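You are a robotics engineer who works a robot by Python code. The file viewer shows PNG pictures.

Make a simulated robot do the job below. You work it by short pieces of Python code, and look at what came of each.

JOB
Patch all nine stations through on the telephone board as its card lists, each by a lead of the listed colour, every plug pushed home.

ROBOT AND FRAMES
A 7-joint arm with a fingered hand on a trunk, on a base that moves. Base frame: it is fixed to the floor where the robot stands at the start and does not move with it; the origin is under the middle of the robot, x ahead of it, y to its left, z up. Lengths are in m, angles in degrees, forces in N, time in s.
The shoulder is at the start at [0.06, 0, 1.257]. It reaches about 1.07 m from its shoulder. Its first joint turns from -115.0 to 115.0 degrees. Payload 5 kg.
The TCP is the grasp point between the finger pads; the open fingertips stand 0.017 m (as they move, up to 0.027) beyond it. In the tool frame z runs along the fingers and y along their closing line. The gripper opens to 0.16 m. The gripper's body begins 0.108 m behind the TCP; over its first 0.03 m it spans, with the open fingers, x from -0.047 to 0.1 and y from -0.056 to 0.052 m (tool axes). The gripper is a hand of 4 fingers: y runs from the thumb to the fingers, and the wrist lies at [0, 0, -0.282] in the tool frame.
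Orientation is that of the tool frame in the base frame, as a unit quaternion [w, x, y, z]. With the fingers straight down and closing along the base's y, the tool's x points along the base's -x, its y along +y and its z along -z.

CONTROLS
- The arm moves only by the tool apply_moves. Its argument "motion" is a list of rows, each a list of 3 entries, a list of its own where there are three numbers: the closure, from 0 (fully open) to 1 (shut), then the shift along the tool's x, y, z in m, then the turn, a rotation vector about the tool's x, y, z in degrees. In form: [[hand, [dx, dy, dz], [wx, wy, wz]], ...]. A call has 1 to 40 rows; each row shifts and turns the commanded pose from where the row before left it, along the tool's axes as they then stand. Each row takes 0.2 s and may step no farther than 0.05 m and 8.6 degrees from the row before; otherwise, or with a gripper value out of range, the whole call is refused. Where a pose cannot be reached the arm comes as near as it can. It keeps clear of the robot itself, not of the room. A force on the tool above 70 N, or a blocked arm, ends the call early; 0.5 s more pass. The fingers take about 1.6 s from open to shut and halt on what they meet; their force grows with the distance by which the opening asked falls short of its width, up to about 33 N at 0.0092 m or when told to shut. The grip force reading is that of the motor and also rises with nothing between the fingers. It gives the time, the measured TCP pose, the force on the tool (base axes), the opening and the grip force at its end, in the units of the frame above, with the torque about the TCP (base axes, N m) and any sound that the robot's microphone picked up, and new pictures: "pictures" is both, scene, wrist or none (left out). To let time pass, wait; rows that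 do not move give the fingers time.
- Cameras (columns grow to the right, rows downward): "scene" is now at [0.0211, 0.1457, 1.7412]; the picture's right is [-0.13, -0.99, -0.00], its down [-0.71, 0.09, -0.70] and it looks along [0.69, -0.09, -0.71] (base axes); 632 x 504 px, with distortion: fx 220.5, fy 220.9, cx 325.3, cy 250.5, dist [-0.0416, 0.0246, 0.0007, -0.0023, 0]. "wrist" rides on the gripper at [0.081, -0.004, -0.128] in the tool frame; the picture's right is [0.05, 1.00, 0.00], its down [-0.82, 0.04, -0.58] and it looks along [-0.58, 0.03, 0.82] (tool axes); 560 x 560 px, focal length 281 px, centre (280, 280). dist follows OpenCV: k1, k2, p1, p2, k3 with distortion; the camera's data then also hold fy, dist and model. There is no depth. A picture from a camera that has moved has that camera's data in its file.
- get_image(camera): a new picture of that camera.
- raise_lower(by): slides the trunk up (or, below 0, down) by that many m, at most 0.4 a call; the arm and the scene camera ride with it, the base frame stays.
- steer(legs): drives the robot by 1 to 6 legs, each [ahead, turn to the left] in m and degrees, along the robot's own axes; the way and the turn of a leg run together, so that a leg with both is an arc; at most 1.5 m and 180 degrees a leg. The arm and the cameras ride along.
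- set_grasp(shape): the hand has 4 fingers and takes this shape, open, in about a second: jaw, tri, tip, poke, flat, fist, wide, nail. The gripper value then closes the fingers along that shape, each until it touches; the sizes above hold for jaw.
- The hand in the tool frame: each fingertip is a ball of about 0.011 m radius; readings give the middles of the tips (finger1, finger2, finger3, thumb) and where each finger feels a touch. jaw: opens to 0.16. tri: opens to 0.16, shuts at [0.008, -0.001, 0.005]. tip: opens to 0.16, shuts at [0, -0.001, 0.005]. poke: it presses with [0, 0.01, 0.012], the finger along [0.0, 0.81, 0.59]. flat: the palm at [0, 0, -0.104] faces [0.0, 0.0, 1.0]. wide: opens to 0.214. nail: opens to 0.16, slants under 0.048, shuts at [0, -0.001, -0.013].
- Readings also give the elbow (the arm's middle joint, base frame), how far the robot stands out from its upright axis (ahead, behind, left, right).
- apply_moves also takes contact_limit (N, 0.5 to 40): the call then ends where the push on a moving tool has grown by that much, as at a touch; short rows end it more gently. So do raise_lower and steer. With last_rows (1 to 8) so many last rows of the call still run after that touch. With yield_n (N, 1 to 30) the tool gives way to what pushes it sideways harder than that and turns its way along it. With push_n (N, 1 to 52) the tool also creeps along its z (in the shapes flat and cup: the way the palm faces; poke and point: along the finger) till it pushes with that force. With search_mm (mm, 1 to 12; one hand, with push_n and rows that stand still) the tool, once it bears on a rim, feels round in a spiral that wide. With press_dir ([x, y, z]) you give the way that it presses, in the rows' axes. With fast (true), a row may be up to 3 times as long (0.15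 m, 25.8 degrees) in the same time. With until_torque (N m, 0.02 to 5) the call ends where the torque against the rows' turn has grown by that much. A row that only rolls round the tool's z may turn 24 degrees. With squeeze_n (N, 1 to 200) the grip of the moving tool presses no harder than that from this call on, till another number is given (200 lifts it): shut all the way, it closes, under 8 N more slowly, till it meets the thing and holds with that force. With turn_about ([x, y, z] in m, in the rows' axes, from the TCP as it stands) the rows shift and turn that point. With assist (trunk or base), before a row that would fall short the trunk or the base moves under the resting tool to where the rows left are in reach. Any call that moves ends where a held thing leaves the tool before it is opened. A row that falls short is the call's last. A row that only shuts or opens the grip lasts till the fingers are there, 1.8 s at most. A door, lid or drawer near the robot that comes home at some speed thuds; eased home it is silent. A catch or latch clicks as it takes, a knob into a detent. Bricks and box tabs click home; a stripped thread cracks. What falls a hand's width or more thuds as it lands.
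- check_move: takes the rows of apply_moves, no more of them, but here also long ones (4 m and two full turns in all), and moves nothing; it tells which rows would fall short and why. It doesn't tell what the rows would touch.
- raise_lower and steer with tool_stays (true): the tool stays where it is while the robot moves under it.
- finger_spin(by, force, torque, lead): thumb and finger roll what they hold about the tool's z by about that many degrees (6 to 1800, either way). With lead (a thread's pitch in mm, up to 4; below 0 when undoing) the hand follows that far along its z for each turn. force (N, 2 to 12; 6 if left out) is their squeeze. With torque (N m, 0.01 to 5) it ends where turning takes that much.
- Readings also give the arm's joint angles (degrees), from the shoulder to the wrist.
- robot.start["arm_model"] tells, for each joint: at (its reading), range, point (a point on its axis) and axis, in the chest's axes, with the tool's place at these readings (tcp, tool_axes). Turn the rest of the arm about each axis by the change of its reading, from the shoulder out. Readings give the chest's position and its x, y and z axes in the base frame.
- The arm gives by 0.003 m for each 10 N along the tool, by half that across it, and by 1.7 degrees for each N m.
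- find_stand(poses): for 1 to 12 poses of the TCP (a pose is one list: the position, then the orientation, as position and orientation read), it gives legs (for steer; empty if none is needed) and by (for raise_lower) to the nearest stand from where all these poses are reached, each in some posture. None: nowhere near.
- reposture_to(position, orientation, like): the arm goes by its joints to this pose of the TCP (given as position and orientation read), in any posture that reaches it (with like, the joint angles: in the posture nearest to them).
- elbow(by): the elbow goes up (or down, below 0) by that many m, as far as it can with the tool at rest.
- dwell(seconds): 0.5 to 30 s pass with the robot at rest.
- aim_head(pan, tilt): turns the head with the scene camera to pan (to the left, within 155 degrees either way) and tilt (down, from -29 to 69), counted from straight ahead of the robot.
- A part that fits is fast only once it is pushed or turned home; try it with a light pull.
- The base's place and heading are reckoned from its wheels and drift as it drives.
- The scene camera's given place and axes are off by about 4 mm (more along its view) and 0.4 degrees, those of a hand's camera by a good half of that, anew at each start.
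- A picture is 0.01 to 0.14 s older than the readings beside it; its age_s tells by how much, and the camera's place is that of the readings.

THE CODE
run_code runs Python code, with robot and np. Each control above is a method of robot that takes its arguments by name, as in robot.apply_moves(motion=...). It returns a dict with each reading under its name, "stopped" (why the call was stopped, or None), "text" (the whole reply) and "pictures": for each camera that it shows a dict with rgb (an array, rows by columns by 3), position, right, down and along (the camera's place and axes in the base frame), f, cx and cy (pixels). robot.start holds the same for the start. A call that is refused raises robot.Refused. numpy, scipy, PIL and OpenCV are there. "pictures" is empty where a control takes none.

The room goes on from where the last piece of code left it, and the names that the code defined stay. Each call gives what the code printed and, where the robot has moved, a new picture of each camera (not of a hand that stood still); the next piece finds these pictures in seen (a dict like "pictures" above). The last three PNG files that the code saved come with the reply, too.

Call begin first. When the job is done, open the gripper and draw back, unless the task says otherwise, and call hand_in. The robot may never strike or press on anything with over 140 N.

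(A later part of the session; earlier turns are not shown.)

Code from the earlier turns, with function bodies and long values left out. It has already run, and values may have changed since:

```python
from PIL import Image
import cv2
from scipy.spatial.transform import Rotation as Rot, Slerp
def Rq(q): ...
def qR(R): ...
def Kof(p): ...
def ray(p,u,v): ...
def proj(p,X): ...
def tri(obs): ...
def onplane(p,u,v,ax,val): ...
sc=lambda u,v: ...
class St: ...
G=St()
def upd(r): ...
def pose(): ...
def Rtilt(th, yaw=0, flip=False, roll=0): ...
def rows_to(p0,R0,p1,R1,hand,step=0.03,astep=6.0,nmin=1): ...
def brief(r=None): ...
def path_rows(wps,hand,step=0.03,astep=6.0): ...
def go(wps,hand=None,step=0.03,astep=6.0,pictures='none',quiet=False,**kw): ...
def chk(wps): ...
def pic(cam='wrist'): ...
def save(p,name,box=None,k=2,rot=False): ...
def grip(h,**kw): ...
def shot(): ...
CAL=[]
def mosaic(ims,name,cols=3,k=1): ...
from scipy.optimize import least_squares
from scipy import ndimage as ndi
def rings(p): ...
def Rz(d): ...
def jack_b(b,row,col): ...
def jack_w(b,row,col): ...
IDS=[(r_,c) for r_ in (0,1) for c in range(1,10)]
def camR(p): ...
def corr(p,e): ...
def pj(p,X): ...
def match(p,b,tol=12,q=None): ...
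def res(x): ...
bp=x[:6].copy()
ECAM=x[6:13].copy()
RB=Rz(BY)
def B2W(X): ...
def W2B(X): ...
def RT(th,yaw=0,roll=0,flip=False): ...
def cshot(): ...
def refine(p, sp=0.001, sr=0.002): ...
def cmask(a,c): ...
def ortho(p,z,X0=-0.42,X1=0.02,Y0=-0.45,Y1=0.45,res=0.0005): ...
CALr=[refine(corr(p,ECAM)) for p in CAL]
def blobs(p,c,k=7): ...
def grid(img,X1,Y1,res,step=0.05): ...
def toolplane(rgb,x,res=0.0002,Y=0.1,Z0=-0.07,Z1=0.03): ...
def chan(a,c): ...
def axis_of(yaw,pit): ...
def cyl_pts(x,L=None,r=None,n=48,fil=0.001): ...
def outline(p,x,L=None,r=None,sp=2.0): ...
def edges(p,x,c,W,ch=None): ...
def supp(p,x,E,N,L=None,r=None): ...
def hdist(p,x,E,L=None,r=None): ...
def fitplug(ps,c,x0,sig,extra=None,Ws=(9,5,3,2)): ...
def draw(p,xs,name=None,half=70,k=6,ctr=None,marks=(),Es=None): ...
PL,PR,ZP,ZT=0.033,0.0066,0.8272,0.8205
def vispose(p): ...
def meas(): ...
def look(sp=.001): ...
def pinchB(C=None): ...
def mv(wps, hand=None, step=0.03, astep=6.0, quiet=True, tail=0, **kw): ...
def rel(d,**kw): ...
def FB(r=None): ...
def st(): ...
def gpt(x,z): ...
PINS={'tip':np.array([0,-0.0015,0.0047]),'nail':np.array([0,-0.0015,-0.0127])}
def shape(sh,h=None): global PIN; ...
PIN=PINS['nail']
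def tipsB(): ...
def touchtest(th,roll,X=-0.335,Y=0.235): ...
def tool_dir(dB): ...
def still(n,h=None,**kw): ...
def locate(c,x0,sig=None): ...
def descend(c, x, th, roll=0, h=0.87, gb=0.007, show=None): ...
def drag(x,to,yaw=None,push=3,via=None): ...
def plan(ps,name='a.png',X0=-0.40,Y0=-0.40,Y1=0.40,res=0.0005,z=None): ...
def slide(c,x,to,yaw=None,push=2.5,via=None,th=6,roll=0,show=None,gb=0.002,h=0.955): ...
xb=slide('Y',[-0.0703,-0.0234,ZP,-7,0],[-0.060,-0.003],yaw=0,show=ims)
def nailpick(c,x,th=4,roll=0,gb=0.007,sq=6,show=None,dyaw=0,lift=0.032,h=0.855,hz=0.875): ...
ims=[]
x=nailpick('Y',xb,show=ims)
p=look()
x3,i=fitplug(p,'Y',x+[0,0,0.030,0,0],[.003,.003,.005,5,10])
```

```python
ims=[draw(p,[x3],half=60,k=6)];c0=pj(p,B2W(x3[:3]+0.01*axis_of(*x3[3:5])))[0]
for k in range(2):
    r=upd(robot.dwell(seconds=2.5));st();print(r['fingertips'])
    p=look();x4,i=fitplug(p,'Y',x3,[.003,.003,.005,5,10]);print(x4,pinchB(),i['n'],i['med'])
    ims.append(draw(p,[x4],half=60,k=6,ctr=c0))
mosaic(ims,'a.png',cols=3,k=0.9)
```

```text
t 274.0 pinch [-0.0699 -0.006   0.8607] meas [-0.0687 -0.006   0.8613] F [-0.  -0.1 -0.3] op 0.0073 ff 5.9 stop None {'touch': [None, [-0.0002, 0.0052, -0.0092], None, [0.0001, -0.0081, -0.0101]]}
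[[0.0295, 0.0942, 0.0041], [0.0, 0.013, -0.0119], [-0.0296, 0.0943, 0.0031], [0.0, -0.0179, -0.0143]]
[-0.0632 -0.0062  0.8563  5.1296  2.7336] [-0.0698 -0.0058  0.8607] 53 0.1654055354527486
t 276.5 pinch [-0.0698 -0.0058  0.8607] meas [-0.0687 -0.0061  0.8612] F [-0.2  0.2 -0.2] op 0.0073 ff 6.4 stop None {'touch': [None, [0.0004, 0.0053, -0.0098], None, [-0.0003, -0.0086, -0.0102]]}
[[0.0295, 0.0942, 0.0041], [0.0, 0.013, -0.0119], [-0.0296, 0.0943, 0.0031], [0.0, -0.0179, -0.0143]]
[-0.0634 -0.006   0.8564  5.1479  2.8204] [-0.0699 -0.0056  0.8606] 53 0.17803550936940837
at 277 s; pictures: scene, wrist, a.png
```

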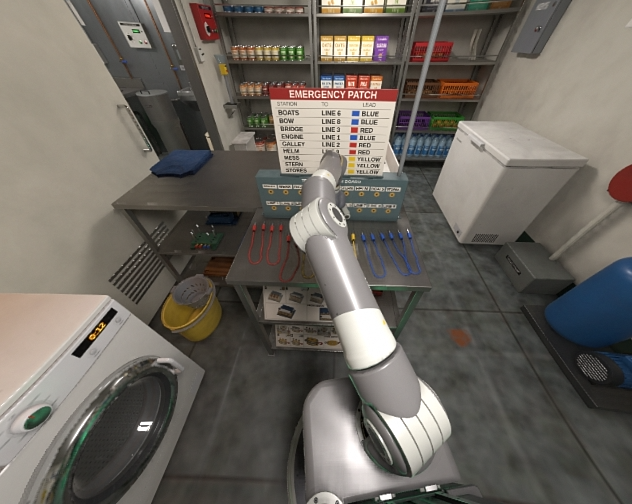

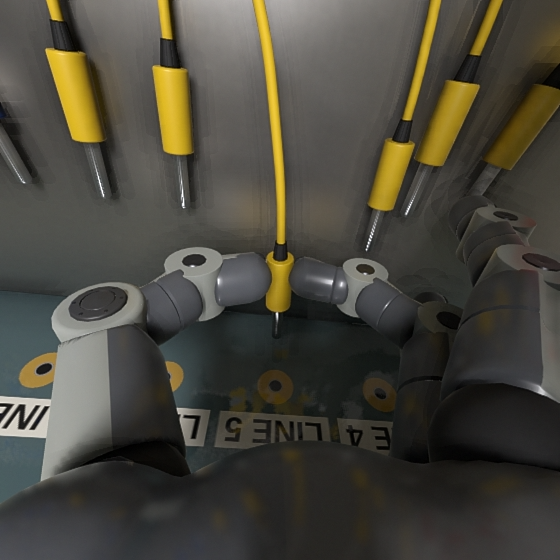

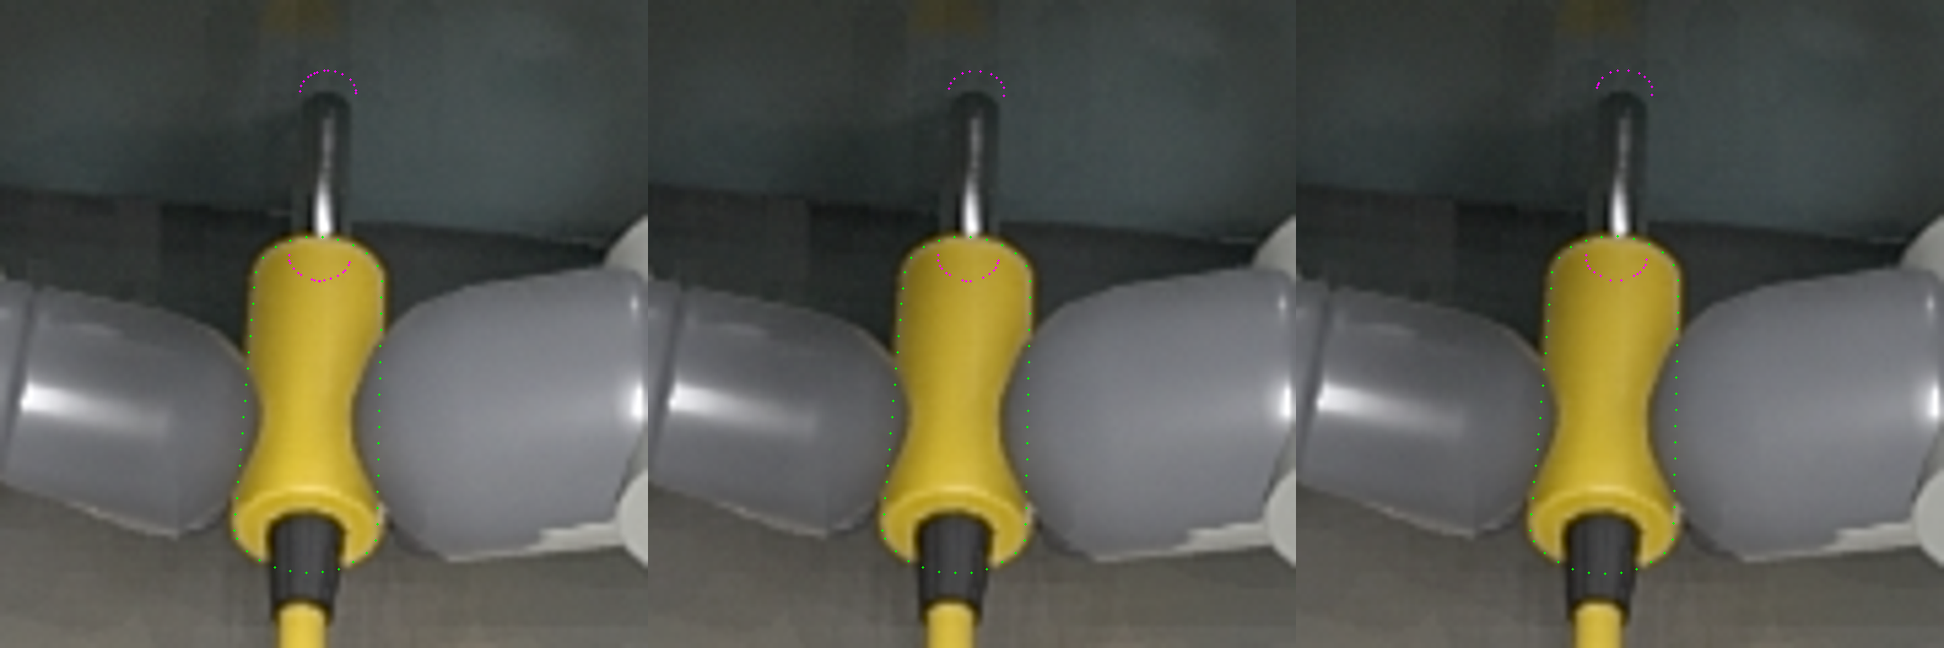

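```python
PINL,PINR=0.0295,0.003
def tipc(x): return x[:3]+axis_of(x[3],x[4])*(PL/2+PINL-PINR)
def tipend(x): return x[:3]+axis_of(x[3],x[4])*(PL/2+PINL)
def findtip(p,x,rng=7):
    a=cv2.GaussianBlur(np.log(p['rgb'].astype(np.float32)+12),(0,0),0.7)
    gx=cv2.Sobel(a,cv2.CV_32F,1,0,ksize=1);gy=cv2.Sobel(a,cv2.CV_32F,0,1,ksize=1)
    c=pj(p,B2W(tipc(x)))[0];b=pj(p,B2W(x[:3]+axis_of(x[3],x[4])*PL/2))[0]
    d=(B2W(tipc(x))-p['position'])@p['along'];r=PINR*p['f']/d
    e=(c-b)/np.linalg.norm(c-b);n=np.array([-e[1],e[0]])
    t=np.radians(np.linspace(-80,80,13));N=np.cos(t)[:,None]*e+np.sin(t)[:,None]*n;Q=r*N
    w=np.ones(13)
    for s_ in np.arange(1,9,1.5):
        for sg in (-1,1): Q=np.vstack([Q,-s_*e+sg*r*n]);N=np.vstack([N,sg*n]);w=np.r_[w,0.6]
    al=np.arange(-rng,rng+.01,0.25);ac=np.arange(-3,3.01,0.25)
    O=(al[:,None,None]*e+ac[None,:,None]*n).reshape(-1,2)
    pts=(c+O[:,None]+Q[None]).astype(np.float32)
    g=cv2.remap(gx,pts[...,0],pts[...,1],cv2.INTER_LINEAR)*N[None,:,0,None]+cv2.remap(gy,pts[...,0],pts[...,1],cv2.INTER_LINEAR)*N[None,:,1,None]
    sc=(np.sqrt(np.minimum(np.linalg.norm(g,axis=2),0.5))*w).sum(1)/w.sum()
    j=sc.argmax();return c+O[j],sc[j]/np.median(sc),r
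def fit_tip(p,c,x0,sig,uv=None):
    x,i=fitplug(p,c,x0,sig)
    q=0
    if uv is None: uv,q,r=findtip(p,x)
    x,i=fitplug(p,c,x0,sig,extra=lambda x:(pj(p,B2W(tipc(x)))[0]-uv)/0.25)
    i['tip']=uv;i['q']=q;G.fit=i
    return x
def draw(p,xs,name=None,half=70,k=6,ctr=None,marks=(),gam=0.7):
    if ctr is None: ctr=pj(p,B2W(xs[0][:3]+0.012*axis_of(*xs[0][3:5])))[0]
    u0,v0=int(ctr[0])-half,int(ctr[1])-half
    im=np.array(Image.fromarray(p['rgb']).crop((u0,v0,u0+2*half,v0+2*half)).resize((2*half*k,)*2,Image.BICUBIC))
    im=(255*(im/255.)**gam).astype(np.uint8)
    T=lambda uv:np.round((uv-[u0,v0]+.5)*k-.5).astype(np.int32)
    for x in xs:
        for q in T(outline(p,x,sp=3)[0]): cv2.circle(im,tuple(map(int,q)),1,(0,255,0),-1)
        c=pj(p,B2W(tipc(x)))[0];r=PINR*p['f']/((B2W(tipc(x))-p['position'])@p['along'])
        for t in np.linspace(0,6.28,14,endpoint=False): cv2.circle(im,tuple(map(int,T(c+r*np.array([np.cos(t),np.sin(t)])))),1,(255,0,255),-1)
    for m in marks: cv2.drawMarker(im,tuple(map(int,T(pj(p,B2W(m))[0]))),(0,255,255),cv2.MARKER_CROSS,12,1)
    im=im[::-1,::-1]
    if name: Image.fromarray(im).save(name)
    return im
# in-hand pose: plug centre and axis in the tool frame
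def to_tool(x,C=None):
    C=C or G.C;return C[1].T@(B2W(x[:3])-C[0]),C[1].T@(RB@axis_of(x[3],x[4]))
def from_tool(H,C=None):
    C=C or G.C;a=(C[1]@H[1])@RB;return np.r_[W2B(C[0]+C[1]@H[0]),np.degrees(np.arctan2(a[1],a[0])),np.degrees(np.arcsin(a[2]))]
x5=fit_tip(p,'Y',[x[0]-.001,-0.006,pinchB()[2]-0.005,x[3],0],[.003,.003,.0015,5,3]);print(x5,G.fit['n'],G.fit['med'],G.fit['q'],to_tool(x5))
ims=[draw(p,[x5],half=60,k=5)]
G.H=to_tool(x5)
def JB(row,col): return jack_b(bp,row,col)
def place_pose(tip,dirB=(1,0,0),roll=0):
    # hand pose that puts the pin's end at tip with the plug along dirB
    R=G.C[1];a=R@G.H[1];d=RB@np.array(dirB,float);d/=np.linalg.norm(d)
    ax=np.cross(a,d);R=Rot.from_rotvec(ax/np.linalg.norm(ax)*np.arcsin(np.linalg.norm(ax)) if a@d>0 else ax/np.linalg.norm(ax)*(np.pi-np.arcsin(np.linalg.norm(ax)))).as_matrix()@R
    cur=np.arcsin((R[:,1])[2]);R=Rot.from_rotvec(d*(np.radians(roll)-cur)).as_matrix()@R
    e=G.H[0]+G.H[1]*(PL/2+PINL)
    return W2B(B2W(tip)-R@e+R@PIN),R
def inhand(c,tight=True):
    p=look();x0=from_tool(G.H)
    x=fit_tip(p,c,x0,[.002,.002,.001,4,3] if tight else [.003,.003,.002,8,10]);G.H=to_tool(x)
    print('in hand',x.round(4),'tip',tipend(x).round(4),'n',G.fit['n'],round(G.fit['med'],2),'q',round(float(G.fit['q']),2),'rings',p['nm'],'H',G.H[0].round(4),G.H[1].round(3))
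    return x
J=JB(0,5)
mv([place_pose(J+[-0.02,0,0])],step=0.01,astep=3,quiet=False)
x6=inhand('Y');ims.append(draw(G.p,[x6],half=60,k=5,marks=[J]))
mv([place_pose(J+[-0.006,0,0])],step=0.005,astep=3,quiet=False)
x6=inhand('Y');ims.append(draw(G.p,[x6],half=60,k=5,marks=[J]))
mosaic(ims,'a.png',cols=3)
```

```text
[-0.0643 -0.0061  0.8576  5.3236 -0.4573] 51 0.22013209798512712 1.955136566583831 (array([-0.0054, -0.0025, -0.0093]), array([-0.9969,  0.0125,  0.0775]))
t 277.6 pinch [-0.0716  0.0011  0.8824] meas [-0.0689  0.001   0.8827] F [ 0.2 -0.4 -0.8] op 0.0073 ff 5.6 stop None {'touch': [None, [-0.0004, 0.0044, -0.0092], None, [-0.0005, -0.0084, -0.0101]]}
in hand [-0.0656  0.0002  0.8807  0.1624  0.1099] tip [-0.0196  0.0004  0.8808] n 51 0.25 q 1.6 rings 2 H [-0.005  -0.0025 -0.0097] [-0.997  0.015  0.078]
t 278.5 pinch [-0.0572  0.001   0.882 ] meas [-0.0558  0.0007  0.883 ] F [0.1 0.8 0.2] op 0.0073 ff 5.9 stop None {'touch': [None, [-0.0004, 0.0054, -0.0087], None, [-0.0002, -0.008, -0.0109]]}
in hand [-0.0509  0.0016  0.8783  0.3148  6.784 ] tip [-0.0053  0.0019  0.8838] n 55 0.37 q 1.48 rings 0 H [-0.0059 -0.0024 -0.0089] [-0.999  0.016 -0.041]
at 279 s; pictures: scene, wrist, a.png
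```

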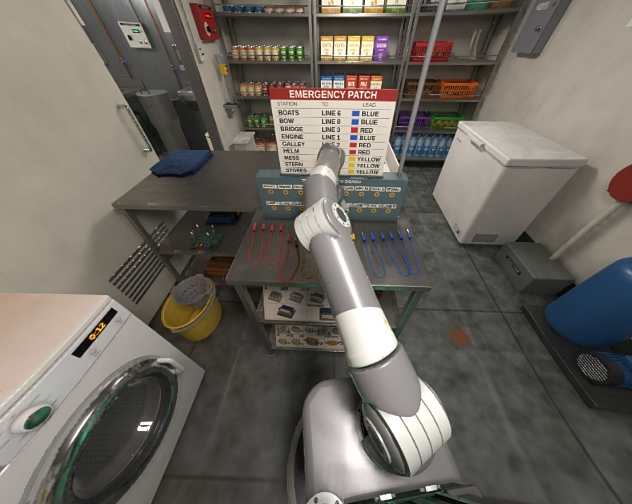

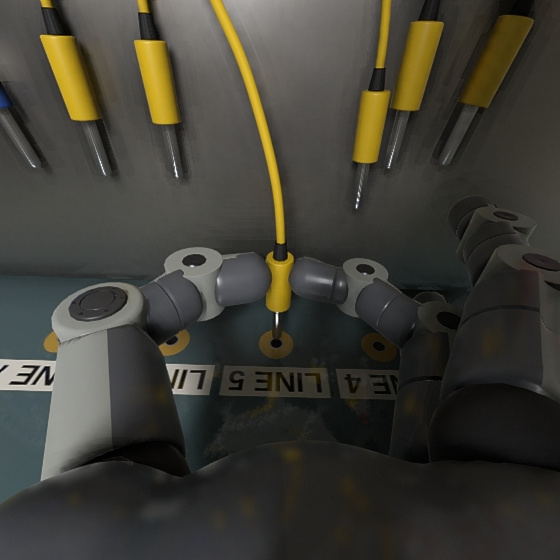

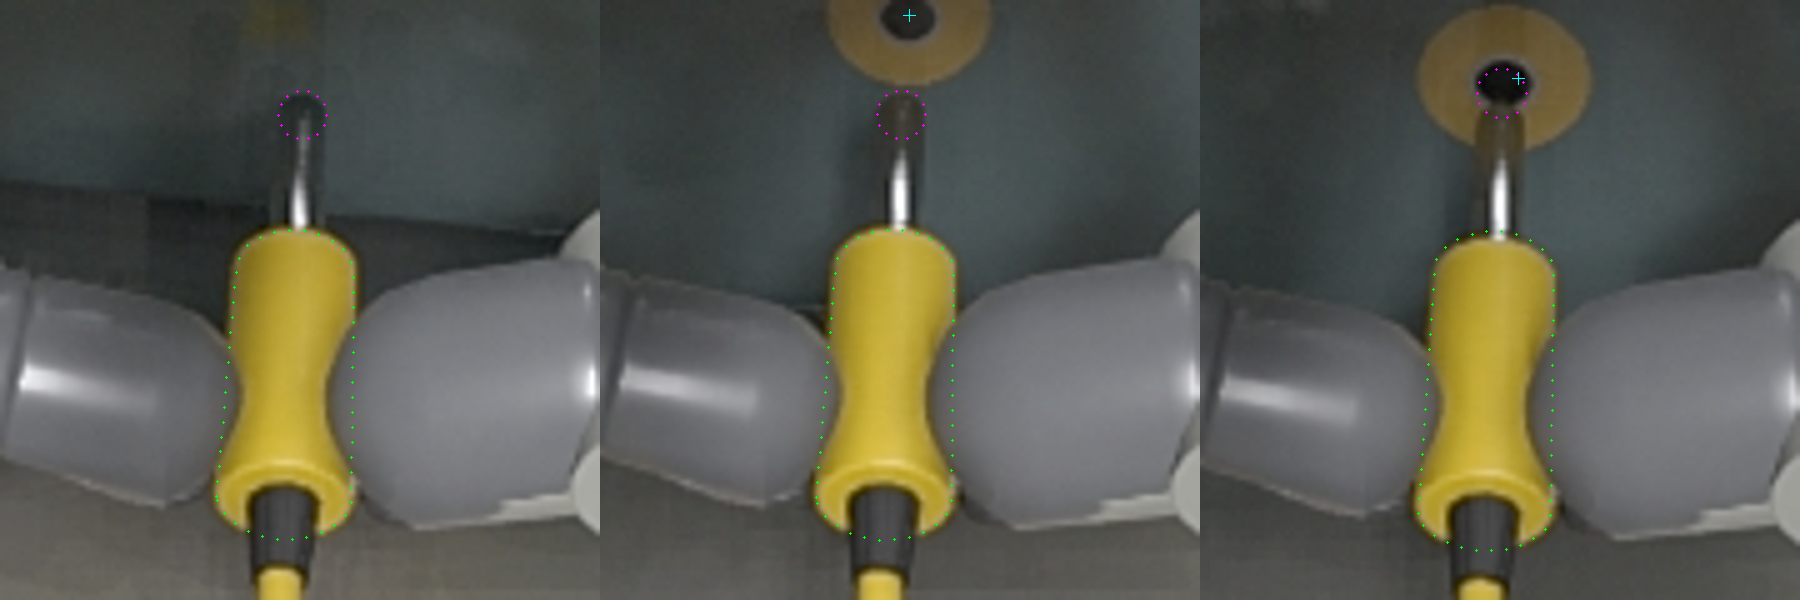

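```python
G.H=(np.array([-0.005,-0.0025,-0.0097]),np.array([-0.997,0.015,0.078])/np.linalg.norm([-0.997,0.015,0.078]))
RR=0.012
def ring_edges(p,ch,W,rr=None):
    rr=rr or RR;out=[];t=np.linspace(0,2*np.pi,32,endpoint=False);dirs=np.stack([0*t,np.cos(t),np.sin(t)],1)
    s_=np.arange(-W-2.5,W+2.51,0.25)
    for j in IDS:
        c=JB(*j)
        if (B2W(c)-p['position'])@p['along']<0.05: continue
        q=pj(p,B2W(c+rr*dirs))
        if q.min()<-20 or q.max()>580: continue
        tn=np.roll(q,-1,0)-np.roll(q,1,0);nn=np.stack([tn[:,1],-tn[:,0]],1);nn/=np.linalg.norm(nn,axis=1)[:,None]
        if np.mean(np.sum(nn*(q-q.mean(0)),1))<0: nn=-nn
        pts=(q[:,None]+s_[None,:,None]*nn[:,None]).astype(np.float32)
        pr=cv2.remap(ch,pts[...,0],pts[...,1],cv2.INTER_LINEAR,borderMode=cv2.BORDER_REPLICATE)
        nr=cv2.remap(p['_n'],pts[...,0],pts[...,1],cv2.INTER_LINEAR,borderMode=cv2.BORDER_REPLICATE)
        g=-ndi.gaussian_filter1d(pr,2.5,axis=1,order=1);g[:,:10]=0;g[:,-10:]=0
        k=g.argmax(1);ii=np.arange(32)
        ins=nr[ii,np.maximum(k-9,0)];o=nr[ii,np.minimum(k+10,len(s_)-1)]
        ok=(ins>0.11)&(ins<0.36)&(o<-0.015)&(o>-0.16)&(k>10)&(k<len(s_)-11)&(q.min(1)>5)&(q.max(1)<554)
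        if ok.sum()>=6:
            for i in np.nonzero(ok)[0]: out.append(np.r_[c,dirs[i],q[i]+s_[k[i]]*nn[i],nn[i],j[0]*10+j[1]])
    return np.array(out).reshape(-1,11)
def refine(p,sp=.0012,sr=.002,fitr=False):
    p=dict(p);a=p['rgb'].astype(np.float32);ch=a[...,0]-a[...,2];p['_n']=cv2.GaussianBlur(ch/(a.sum(2)+10),(0,0),0.6)
    n=np.zeros(6);q=p;E=np.zeros((0,11));rr=RR
    for W in (5,3,1.5):
        E=ring_edges(q,ch,W,rr)
        if len(E)<10: break
        def f(y):
            r_=y[6] if fitr else RR
            d=np.sum((pj(corr(p,y[:6]),B2W(E[:,:3]+r_*E[:,3:6]))-E[:,6:8])*E[:,8:10],1)/0.8
            return np.concatenate([np.sign(d)*np.sqrt(np.log1p((d/(W/2))**2))*W/2,y[:6]/np.array([sp]*3+[sr]*3)])
        y=least_squares(f,np.r_[n,rr] if fitr else n,x_scale=1e-3).x;n=y[:6];q=corr(p,n)
        if fitr: rr=y[6]
    q['nm']=len(set(E[:,10])) if len(E)>=10 else 0;q['ne']=len(E);q['dn']=n;q['rr']=rr
    return q
for p0,p1 in zip(CAL,CALr):
    q=refine(corr(p0,ECAM),fitr=True);print(q['nm'],q['ne'],round(q['rr'],5),(q['position']-p1['position'])*1000)
```

```text
16 393 0.01113 [0.2237 0.1019 0.2704]
13 346 0.01111 [-0.1242  0.0673  0.07  ]
11 291 0.01116 [-0.054  -0.0431  0.0882]
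13 372 0.01113 [0.0925 0.2641 0.0735]
11 335 0.01116 [ 0.122  -0.096   0.0926]
10 309 0.01113 [0.0097 0.0168 0.2013]
8 225 0.01116 [0.0452 0.0489 0.1197]
12 353 0.01112 [ 0.0771  0.012  -0.0067]
17 378 0.01106 [-0.1557 -0.0842 -0.0606]
at 279 s; pictures: none, as the robot has not moved
```

```python
RR=0.01113
p=look();x6=from_tool(G.H);print(p['nm'],p['ne'],p['dn']*1000,tipend(x6),x6)
ims=[draw(p,[x6],half=60,k=5,marks=[J])]
mv([place_pose(J+[-0.004,0,0])],step=0.005,astep=3,quiet=False)
def creep(d,lim=4,step=0.002,dirB=(1,0,0),**kw):
    r=rel(np.array(dirB,float)*d,step=step,contact_limit=lim,**kw)
    p=look();x=from_tool(G.H);print('tip',tipend(x).round(4),'rings',p['nm'],'F',FB(r).round(1),'op',r['opening'],r.get('touch'),r['stopped'] and r['stopped'][:40])
    return x
x7=creep(0.012);ims.append(draw(G.p,[x7],half=60,k=5,marks=[J]))
mosaic(ims,'a.png',cols=2)
```

```text
4 58 [-1.6329  0.4744  0.6802 -0.3264 -0.5137  0.5189] [-0.005   0.0001  0.8789] [-0.051  -0.0001  0.8789  0.2009 -0.0354]
t 279.1 pinch [-0.0552  0.0011  0.882 ] meas [-0.0553  0.0007  0.8817] F [ 0.1 -1.3 -0.2] op 0.0073 ff 5.8 stop None {'touch': [None, [-0.0003, 0.0053, -0.0085], None, [-0.0004, -0.0085, -0.0104]]}
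tip [ 0.0069 -0.0003  0.8796] rings 3 F [ 0.2  0.5 -0.9] op 0.0073 [None, [0.0008, 0.0062, -0.0092], None, [0.0002, -0.0084, -0.0103]] None
at 281 s; pictures: scene, wrist, a.png
```

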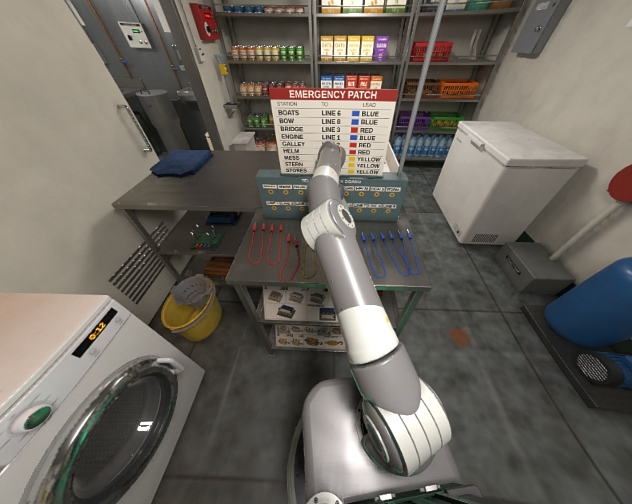

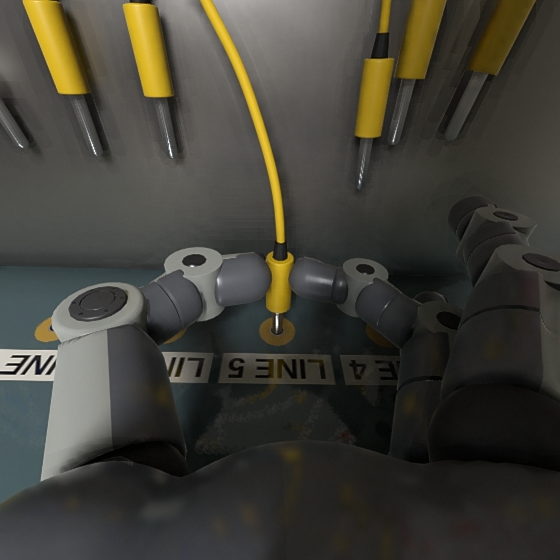

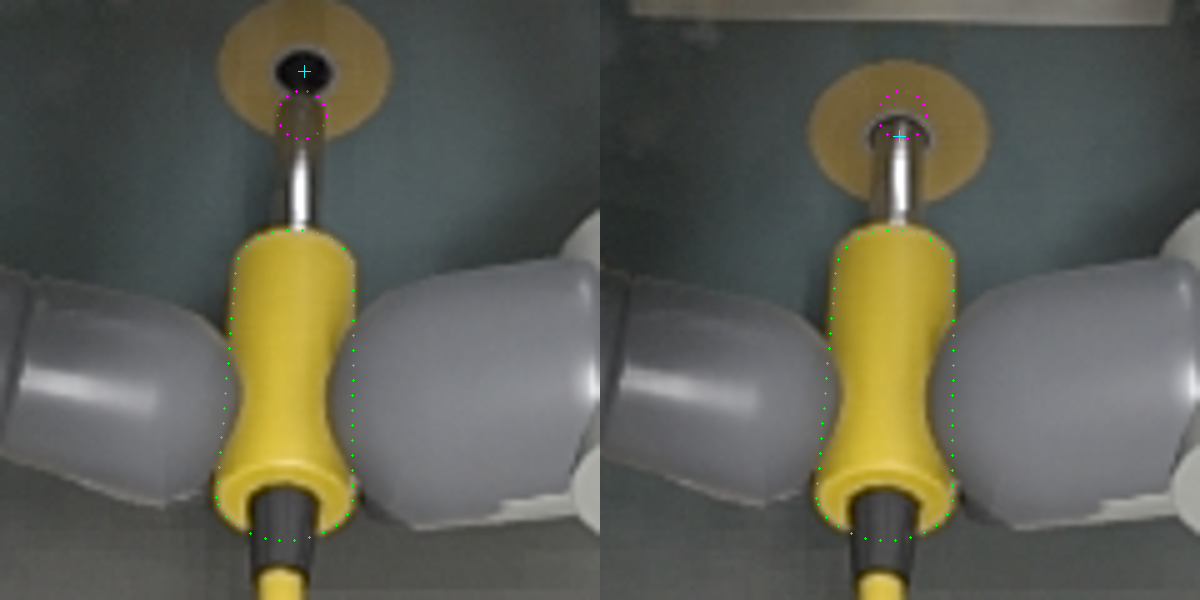

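```python
x7=creep(0.010,lim=3,step=0.0015);ims=[draw(G.p,[x7],half=60,k=5,marks=[J])]
print(G.r['text'])
mosaic(ims,'a.png',cols=1)
```

```text
t 281.8 pinch [-0.0441  0.0014  0.882 ] meas [-0.0441  0.0014  0.882 ] F [-1.9 -0.2  1. ] op 0.0074 ff 5.7 stop stopped in row 3: the force on the tool changed by as much as was asked; the commanded pose now lies on the row's line, as far along as the tool got {'touch': [None, [0.0001, 0.0054, -0.0091], [-0.0401, 0.0938, 0.0055], [0.0, -0.0078, -0.0111]]}
tip [0.0076 0.     0.88  ] rings 3 F [-1.9 -0.2  1. ] op 0.0074 [None, [0.0001, 0.0054, -0.0091], [-0.0401, 0.0938, 0.0055], [0.0, -0.0078, -0.0111]] stopped in row 3: the force on the tool 
clock: 281.8
position: [0.66, 0.0247, 0.8695]
orientation: [0.037, 0.096, 0.995, 0.0]
force: [-1.9, 0.1, 1.0]
moment: [-0.05, -0.02, 0.02]
opening: 0.0074
finger_force: 5.7
shape: nail
fingertips: [[0.0295, 0.0942, 0.0041], [0.0, 0.013, -0.0119], [-0.0296, 0.0943, 0.0031], [0.0, -0.0179, -0.0143]]
touch: [-, [0.0001, 0.0054, -0.0091], [-0.0401, 0.0938, 0.0055], [0.0, -0.0078, -0.0111]]
joint angles: [-19.3, 61.5, -48.8, 45.3, -108.2, -97.6, 117.6]
elbow: [0.2493, 0.0886, 1.1536]
joints allow a turn about the tool's z of: [50.0, -300.0]
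trunk travel left (down, up): [-0.598, 0.392]
robot x, y, heading: [-0.1554, -0.003, 0.1]
stands out: [0.875, 0.302, 0.345, 0.345]
chest position: [-0.1526, 0.0006, 0.9893]
chest axes: [[1.0, 0.0028, 0.0], [-0.0028, 1.0, -0.0001], [0.0, 0.0001, 1.0]]
head pan, tilt: [-7.6, 45.4]
stopped in row 3: the force on the tool changed by as much as was asked; the commanded pose now lies on the row's line, as far along as the tool got
at 282 s; pictures: scene, wrist, a.png
```

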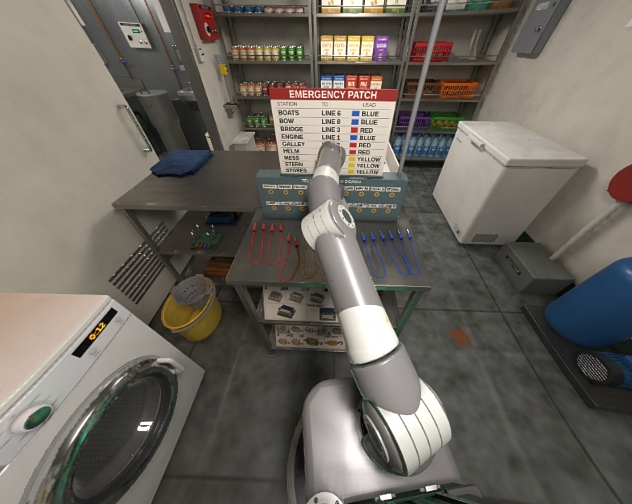

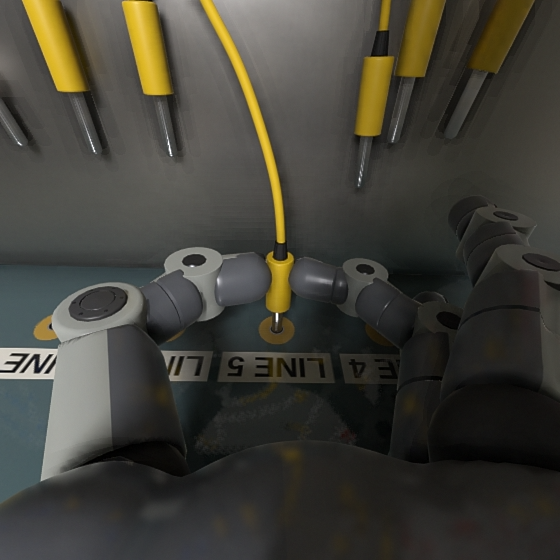

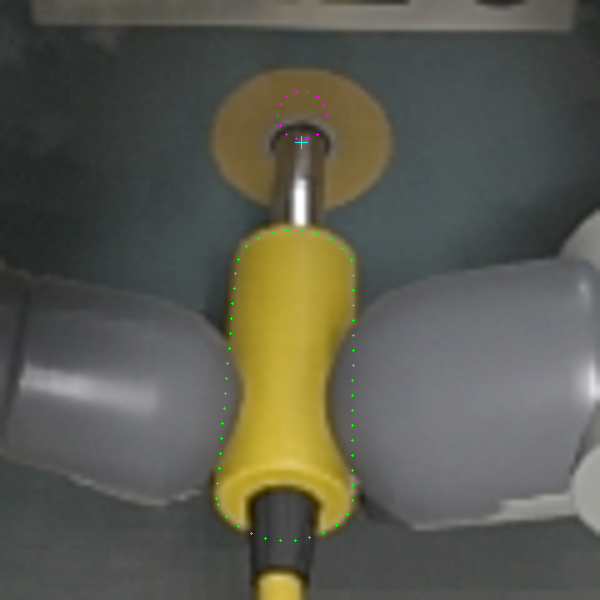

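```python
PIN=np.array([0,-0.002,-0.009])
def swing(dyaw,dtilt,dx,lim=5,n=4,pivot=None):
    R=Rz(dyaw)@RB@Rot.from_euler('y',-dtilt,degrees=True).as_matrix()@RB.T@G.C[1]
    a=np.degrees(np.linalg.norm(Rot.from_matrix(R@G.C[1].T).as_rotvec()))
    r=mv([(pinchB()+[dx,0,0],R)],step=1,astep=max(a/n,0.01)+1e-6,contact_limit=lim)
    p=look();print('pinch',pinchB().round(4),'rings',p['nm'],'F',FB(r).round(1),'M',r['moment'],'op',r['opening'],r.get('touch'),r['stopped'] and r['stopped'][:40])
    return r
ims=[]
for k in range(3):
    r=swing(2.5,4,0.0032)
    x8,i=fitplug(G.p,'Y',[pinchB()[0]+0.005,0,J[2],0,0],[.004,.001,.001,3,3]);print(x8,tipend(x8),i['n'],i['med'])
    ims.append(draw(G.p,[x8],half=60,k=5,marks=[J]))
    if r['stopped']: break
mosaic(ims,'a.png',cols=3)
```

```text
pinch [-0.0412 -0.0002  0.879 ] rings 2 F [-4.2  0.8  0.6] M [-0.01, -0.03, 0.0] op 0.0078 [None, [0.0001, 0.0042, -0.0093], None, [-0.0001, -0.0082, -0.0104]] None
[-0.0373 -0.0007  0.8795  0.5999  2.7887] [ 0.0087 -0.0003  0.8817] 51 0.02777956756125377
pinch [-0.0389  0.0001  0.8795] rings 2 F [-4.8  0.3  0.6] M [-0.01, -0.01, -0.02] op 0.0076 [None, [0.0008, 0.0045, -0.0104], None, [0.0001, -0.0082, -0.0103]] None
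[-0.037  -0.0007  0.8795  0.5531  2.6329] [ 0.0089 -0.0002  0.8816] 50 0.22506594263023771
pinch [-0.0369  0.0002  0.8804] rings 1 F [-5.4 -0.9  1.3] M [0.04, -0.07, 0.0] op 0.0076 [None, [0.0017, 0.0052, -0.0103], None, [-0.0025, -0.0069, -0.0079]] None
[-0.0378 -0.0005  0.8795  0.9907  3.0418] [0.0081 0.0003 0.882 ] 47 0.09470155759680665
at 286 s; pictures: scene, wrist, a.png
```

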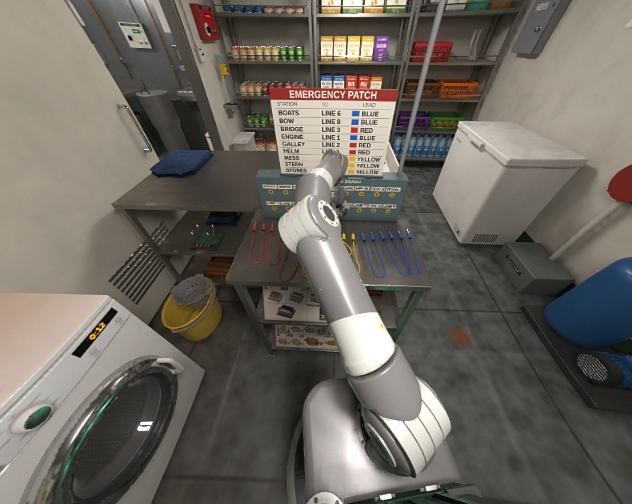

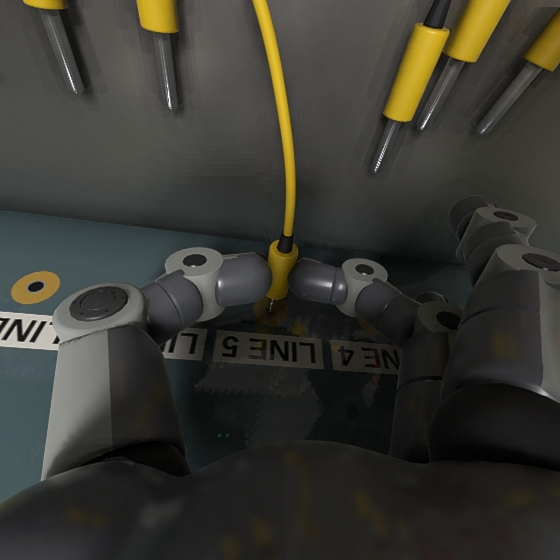

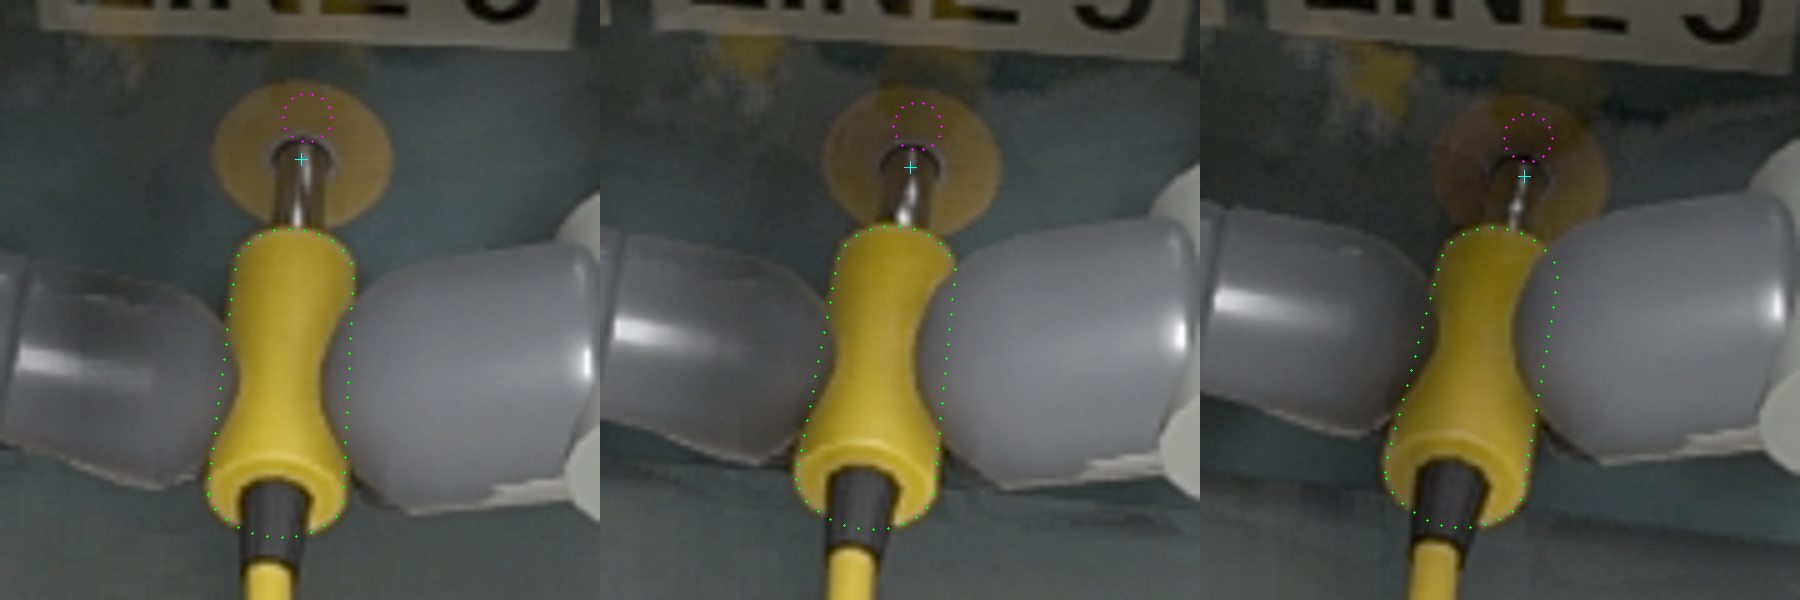

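```python
def injack(c,J,depth,p=None,yaw=0,pit=0,sd=.004):
    p=p or G.p
    a=axis_of(yaw,pit);x0=np.r_[J+a*(depth-PINL-PL/2),yaw,pit]
    def ex(x):
        a=axis_of(x[3],x[4]);q=x[:3]+a*(0-x[0])/a[0];return (q-J)[1:]/0.0002
    x,i=fitplug(p,c,x0,[sd,.004,.004,5,5],extra=ex);G.fit=i
    print('in jack: depth %.1f yaw %.1f pitch %.1f'%(tipend(x)[0]*1000,x[3],x[4]),'n',i['n'],round(i['med'],2),'centre',x[:3].round(4),'pinch',pinchB().round(4))
    return x
x8=injack('Y',J,0.0085);draw(G.p,[x8],'a.png',half=60,k=7,marks=[J],gam=0.55)
print(G.r['fingertips'])
```

```text
in jack: depth 8.2 yaw 0.9 pitch 0.5 n 45 0.29 centre [-0.0378 -0.0005  0.8792] pinch [-0.0369  0.0002  0.8804]
[[0.0295, 0.0942, 0.0041], [0.0002, 0.0127, -0.0125], [-0.0296, 0.0943, 0.0031], [0.0011, -0.017, -0.0145]]
at 286 s; pictures: a.png
```

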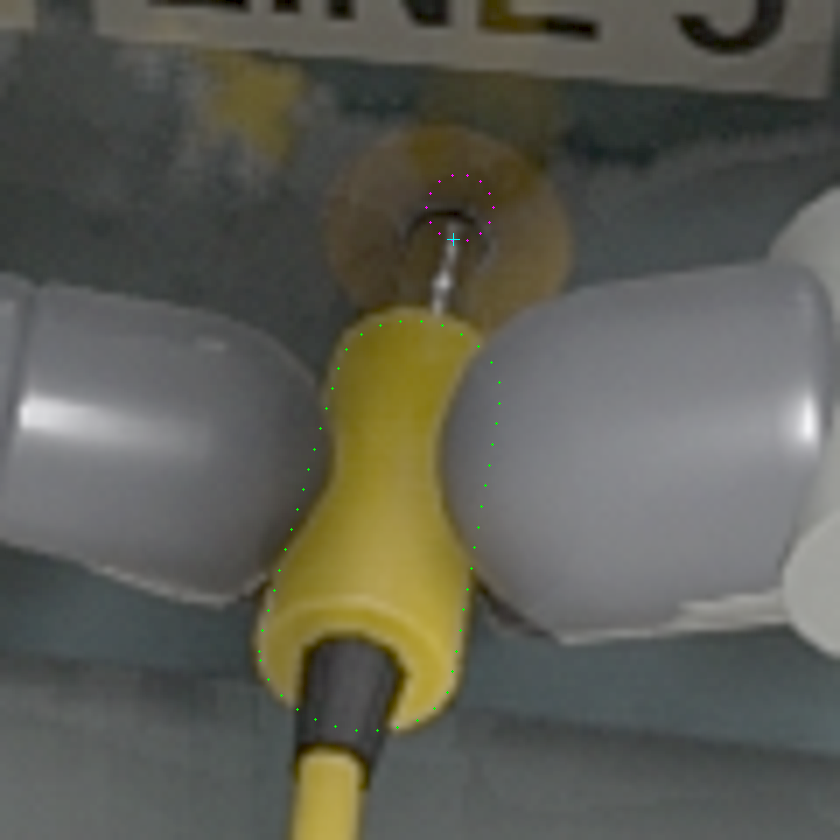

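```python
still(3,squeeze_n=14);st()
r=rel([0.005,0,0],step=0.001,contact_limit=9);st();print(r['fingertips'])
p=look();x8=injack('Y',J,0.011);draw(G.p,[x8],'a.png',half=60,k=7,marks=[J],gam=0.55)
```

```text
t 286.4 pinch [-0.0369  0.0002  0.8804] meas [-0.0356 -0.0013  0.8796] F [-5.6 -0.4  1.4] op 0.0068 ff 13.7 stop None {'touch': [None, [0.0009, 0.0052, -0.0085], None, [-0.0027, -0.0082, -0.0071]]}
t 287.6 pinch [-0.0319  0.0002  0.8804] meas [-0.0322  0.0009  0.8808] F [-8.9 -0.6  1.1] op 0.0069 ff 14.5 stop None {'touch': [None, [0.0009, 0.0055, -0.0076], [-0.0399, 0.0936, 0.0071], [-0.0032, -0.0078, -0.0069]]}
[[0.0304, 0.094, 0.0047], [0.0002, 0.012, -0.0136], [-0.0296, 0.0941, 0.0045], [0.0011, -0.017, -0.0145]]
in jack: depth 13.4 yaw 1.4 pitch 1.1 n 44 0.23 centre [-0.0326 -0.0008  0.8789] pinch [-0.0318 -0.0002  0.8805]
at 288 s; pictures: scene, wrist, a.png
```

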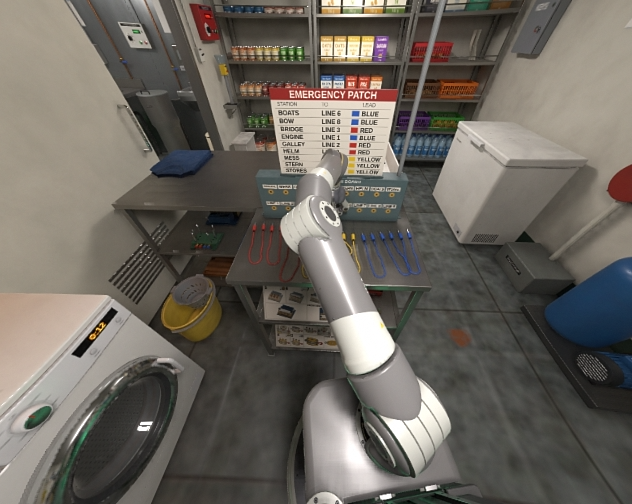

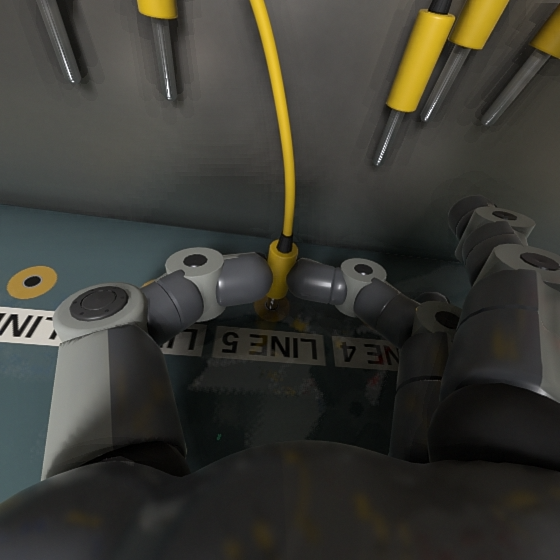

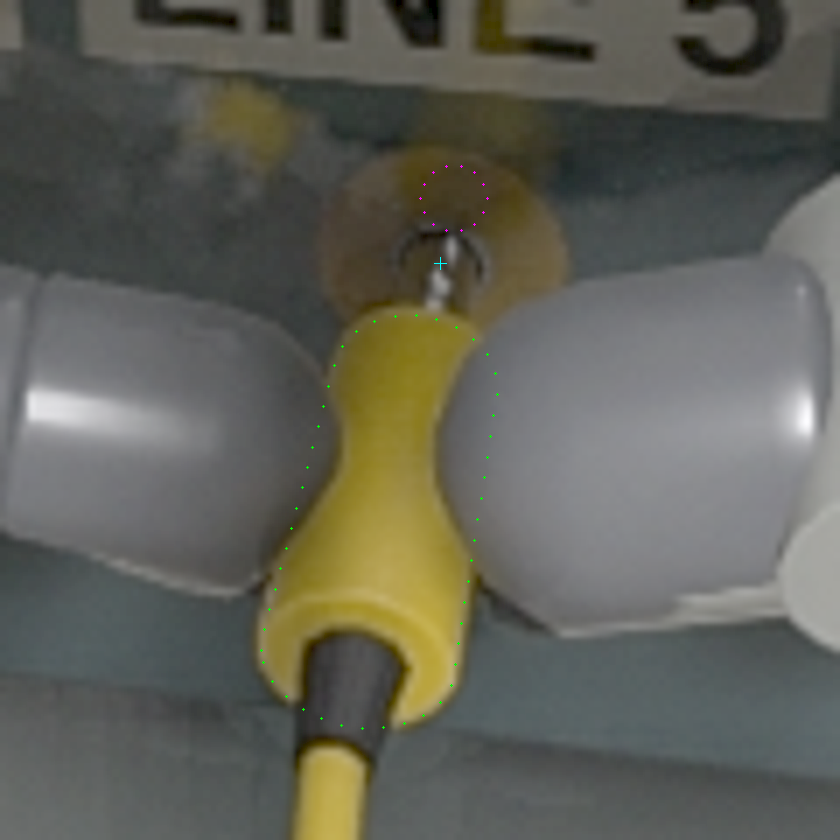

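```python
rel([-0.001,0,0]);still(3,h=0.86);st();print(G.r['fingertips'])
PIN=PINS['nail']
p=look();x8=injack('Y',J,0.013);ims=[draw(G.p,[x8],half=60,k=5,marks=[J],gam=0.55)]
rear=x8[:3]-axis_of(*x8[3:5])*PL/2
mv([(rear+[-0.016,0,0.002],RT(25,4,2))],step=0.006,astep=3,quiet=False)
p=look();x8=injack('Y',J,0.013);ims.append(draw(G.p,[x8],half=60,k=5,marks=[J],gam=0.55))
rear=x8[:3]-axis_of(*x8[3:5])*PL/2
mv([(rear+[-0.014,0,0.0],None)],step=0.006)
still(3,h=0.955);st();print(G.r['fingertips'])
p=look();ims.append(draw(G.p,[x8],half=60,k=5,marks=[J],gam=0.55))
mosaic(ims,'a.png',cols=3)
```

```text
t 290.6 pinch [-0.0328 -0.0002  0.8805] meas [-0.0324  0.001   0.8809] F [-0.5  0.1  0.4] op 0.0226 ff 0.1 stop None {}
[[0.0301, 0.1251, -0.0147], [0.0001, 0.0214, -0.0103], [-0.0297, 0.12, -0.0097], [-0.0007, -0.0234, -0.014]]
in jack: depth 13.1 yaw 1.1 pitch -0.4 n 67 0.14 centre [-0.0328 -0.0007  0.8798] pinch [-0.0328  0.0002  0.884 ]
t 292.4 pinch [-0.0653 -0.001   0.8819] meas [-0.0622  0.      0.8794] F [ 0.8 -0.4 -0.8] op 0.0222 ff 0.2 stop None {}
in jack: depth 10.7 yaw 1.5 pitch -2.8 n 28 0.07 centre [-0.0352 -0.001   0.8812] pinch [-0.0635  0.0003  0.8798]
t 294.4 pinch [-0.0657 -0.0014  0.882 ] meas [-0.0668 -0.0012  0.8815] F [ 0.1 -0.  -0. ] op 0.0079 ff 0.2 stop None {}
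[[0.0302, 0.1237, -0.0136], [0.0003, 0.0138, -0.0124], [-0.0298, 0.1244, -0.0141], [-0.0002, -0.0172, -0.0145]]
at 294 s; pictures: scene, wrist, a.png
```

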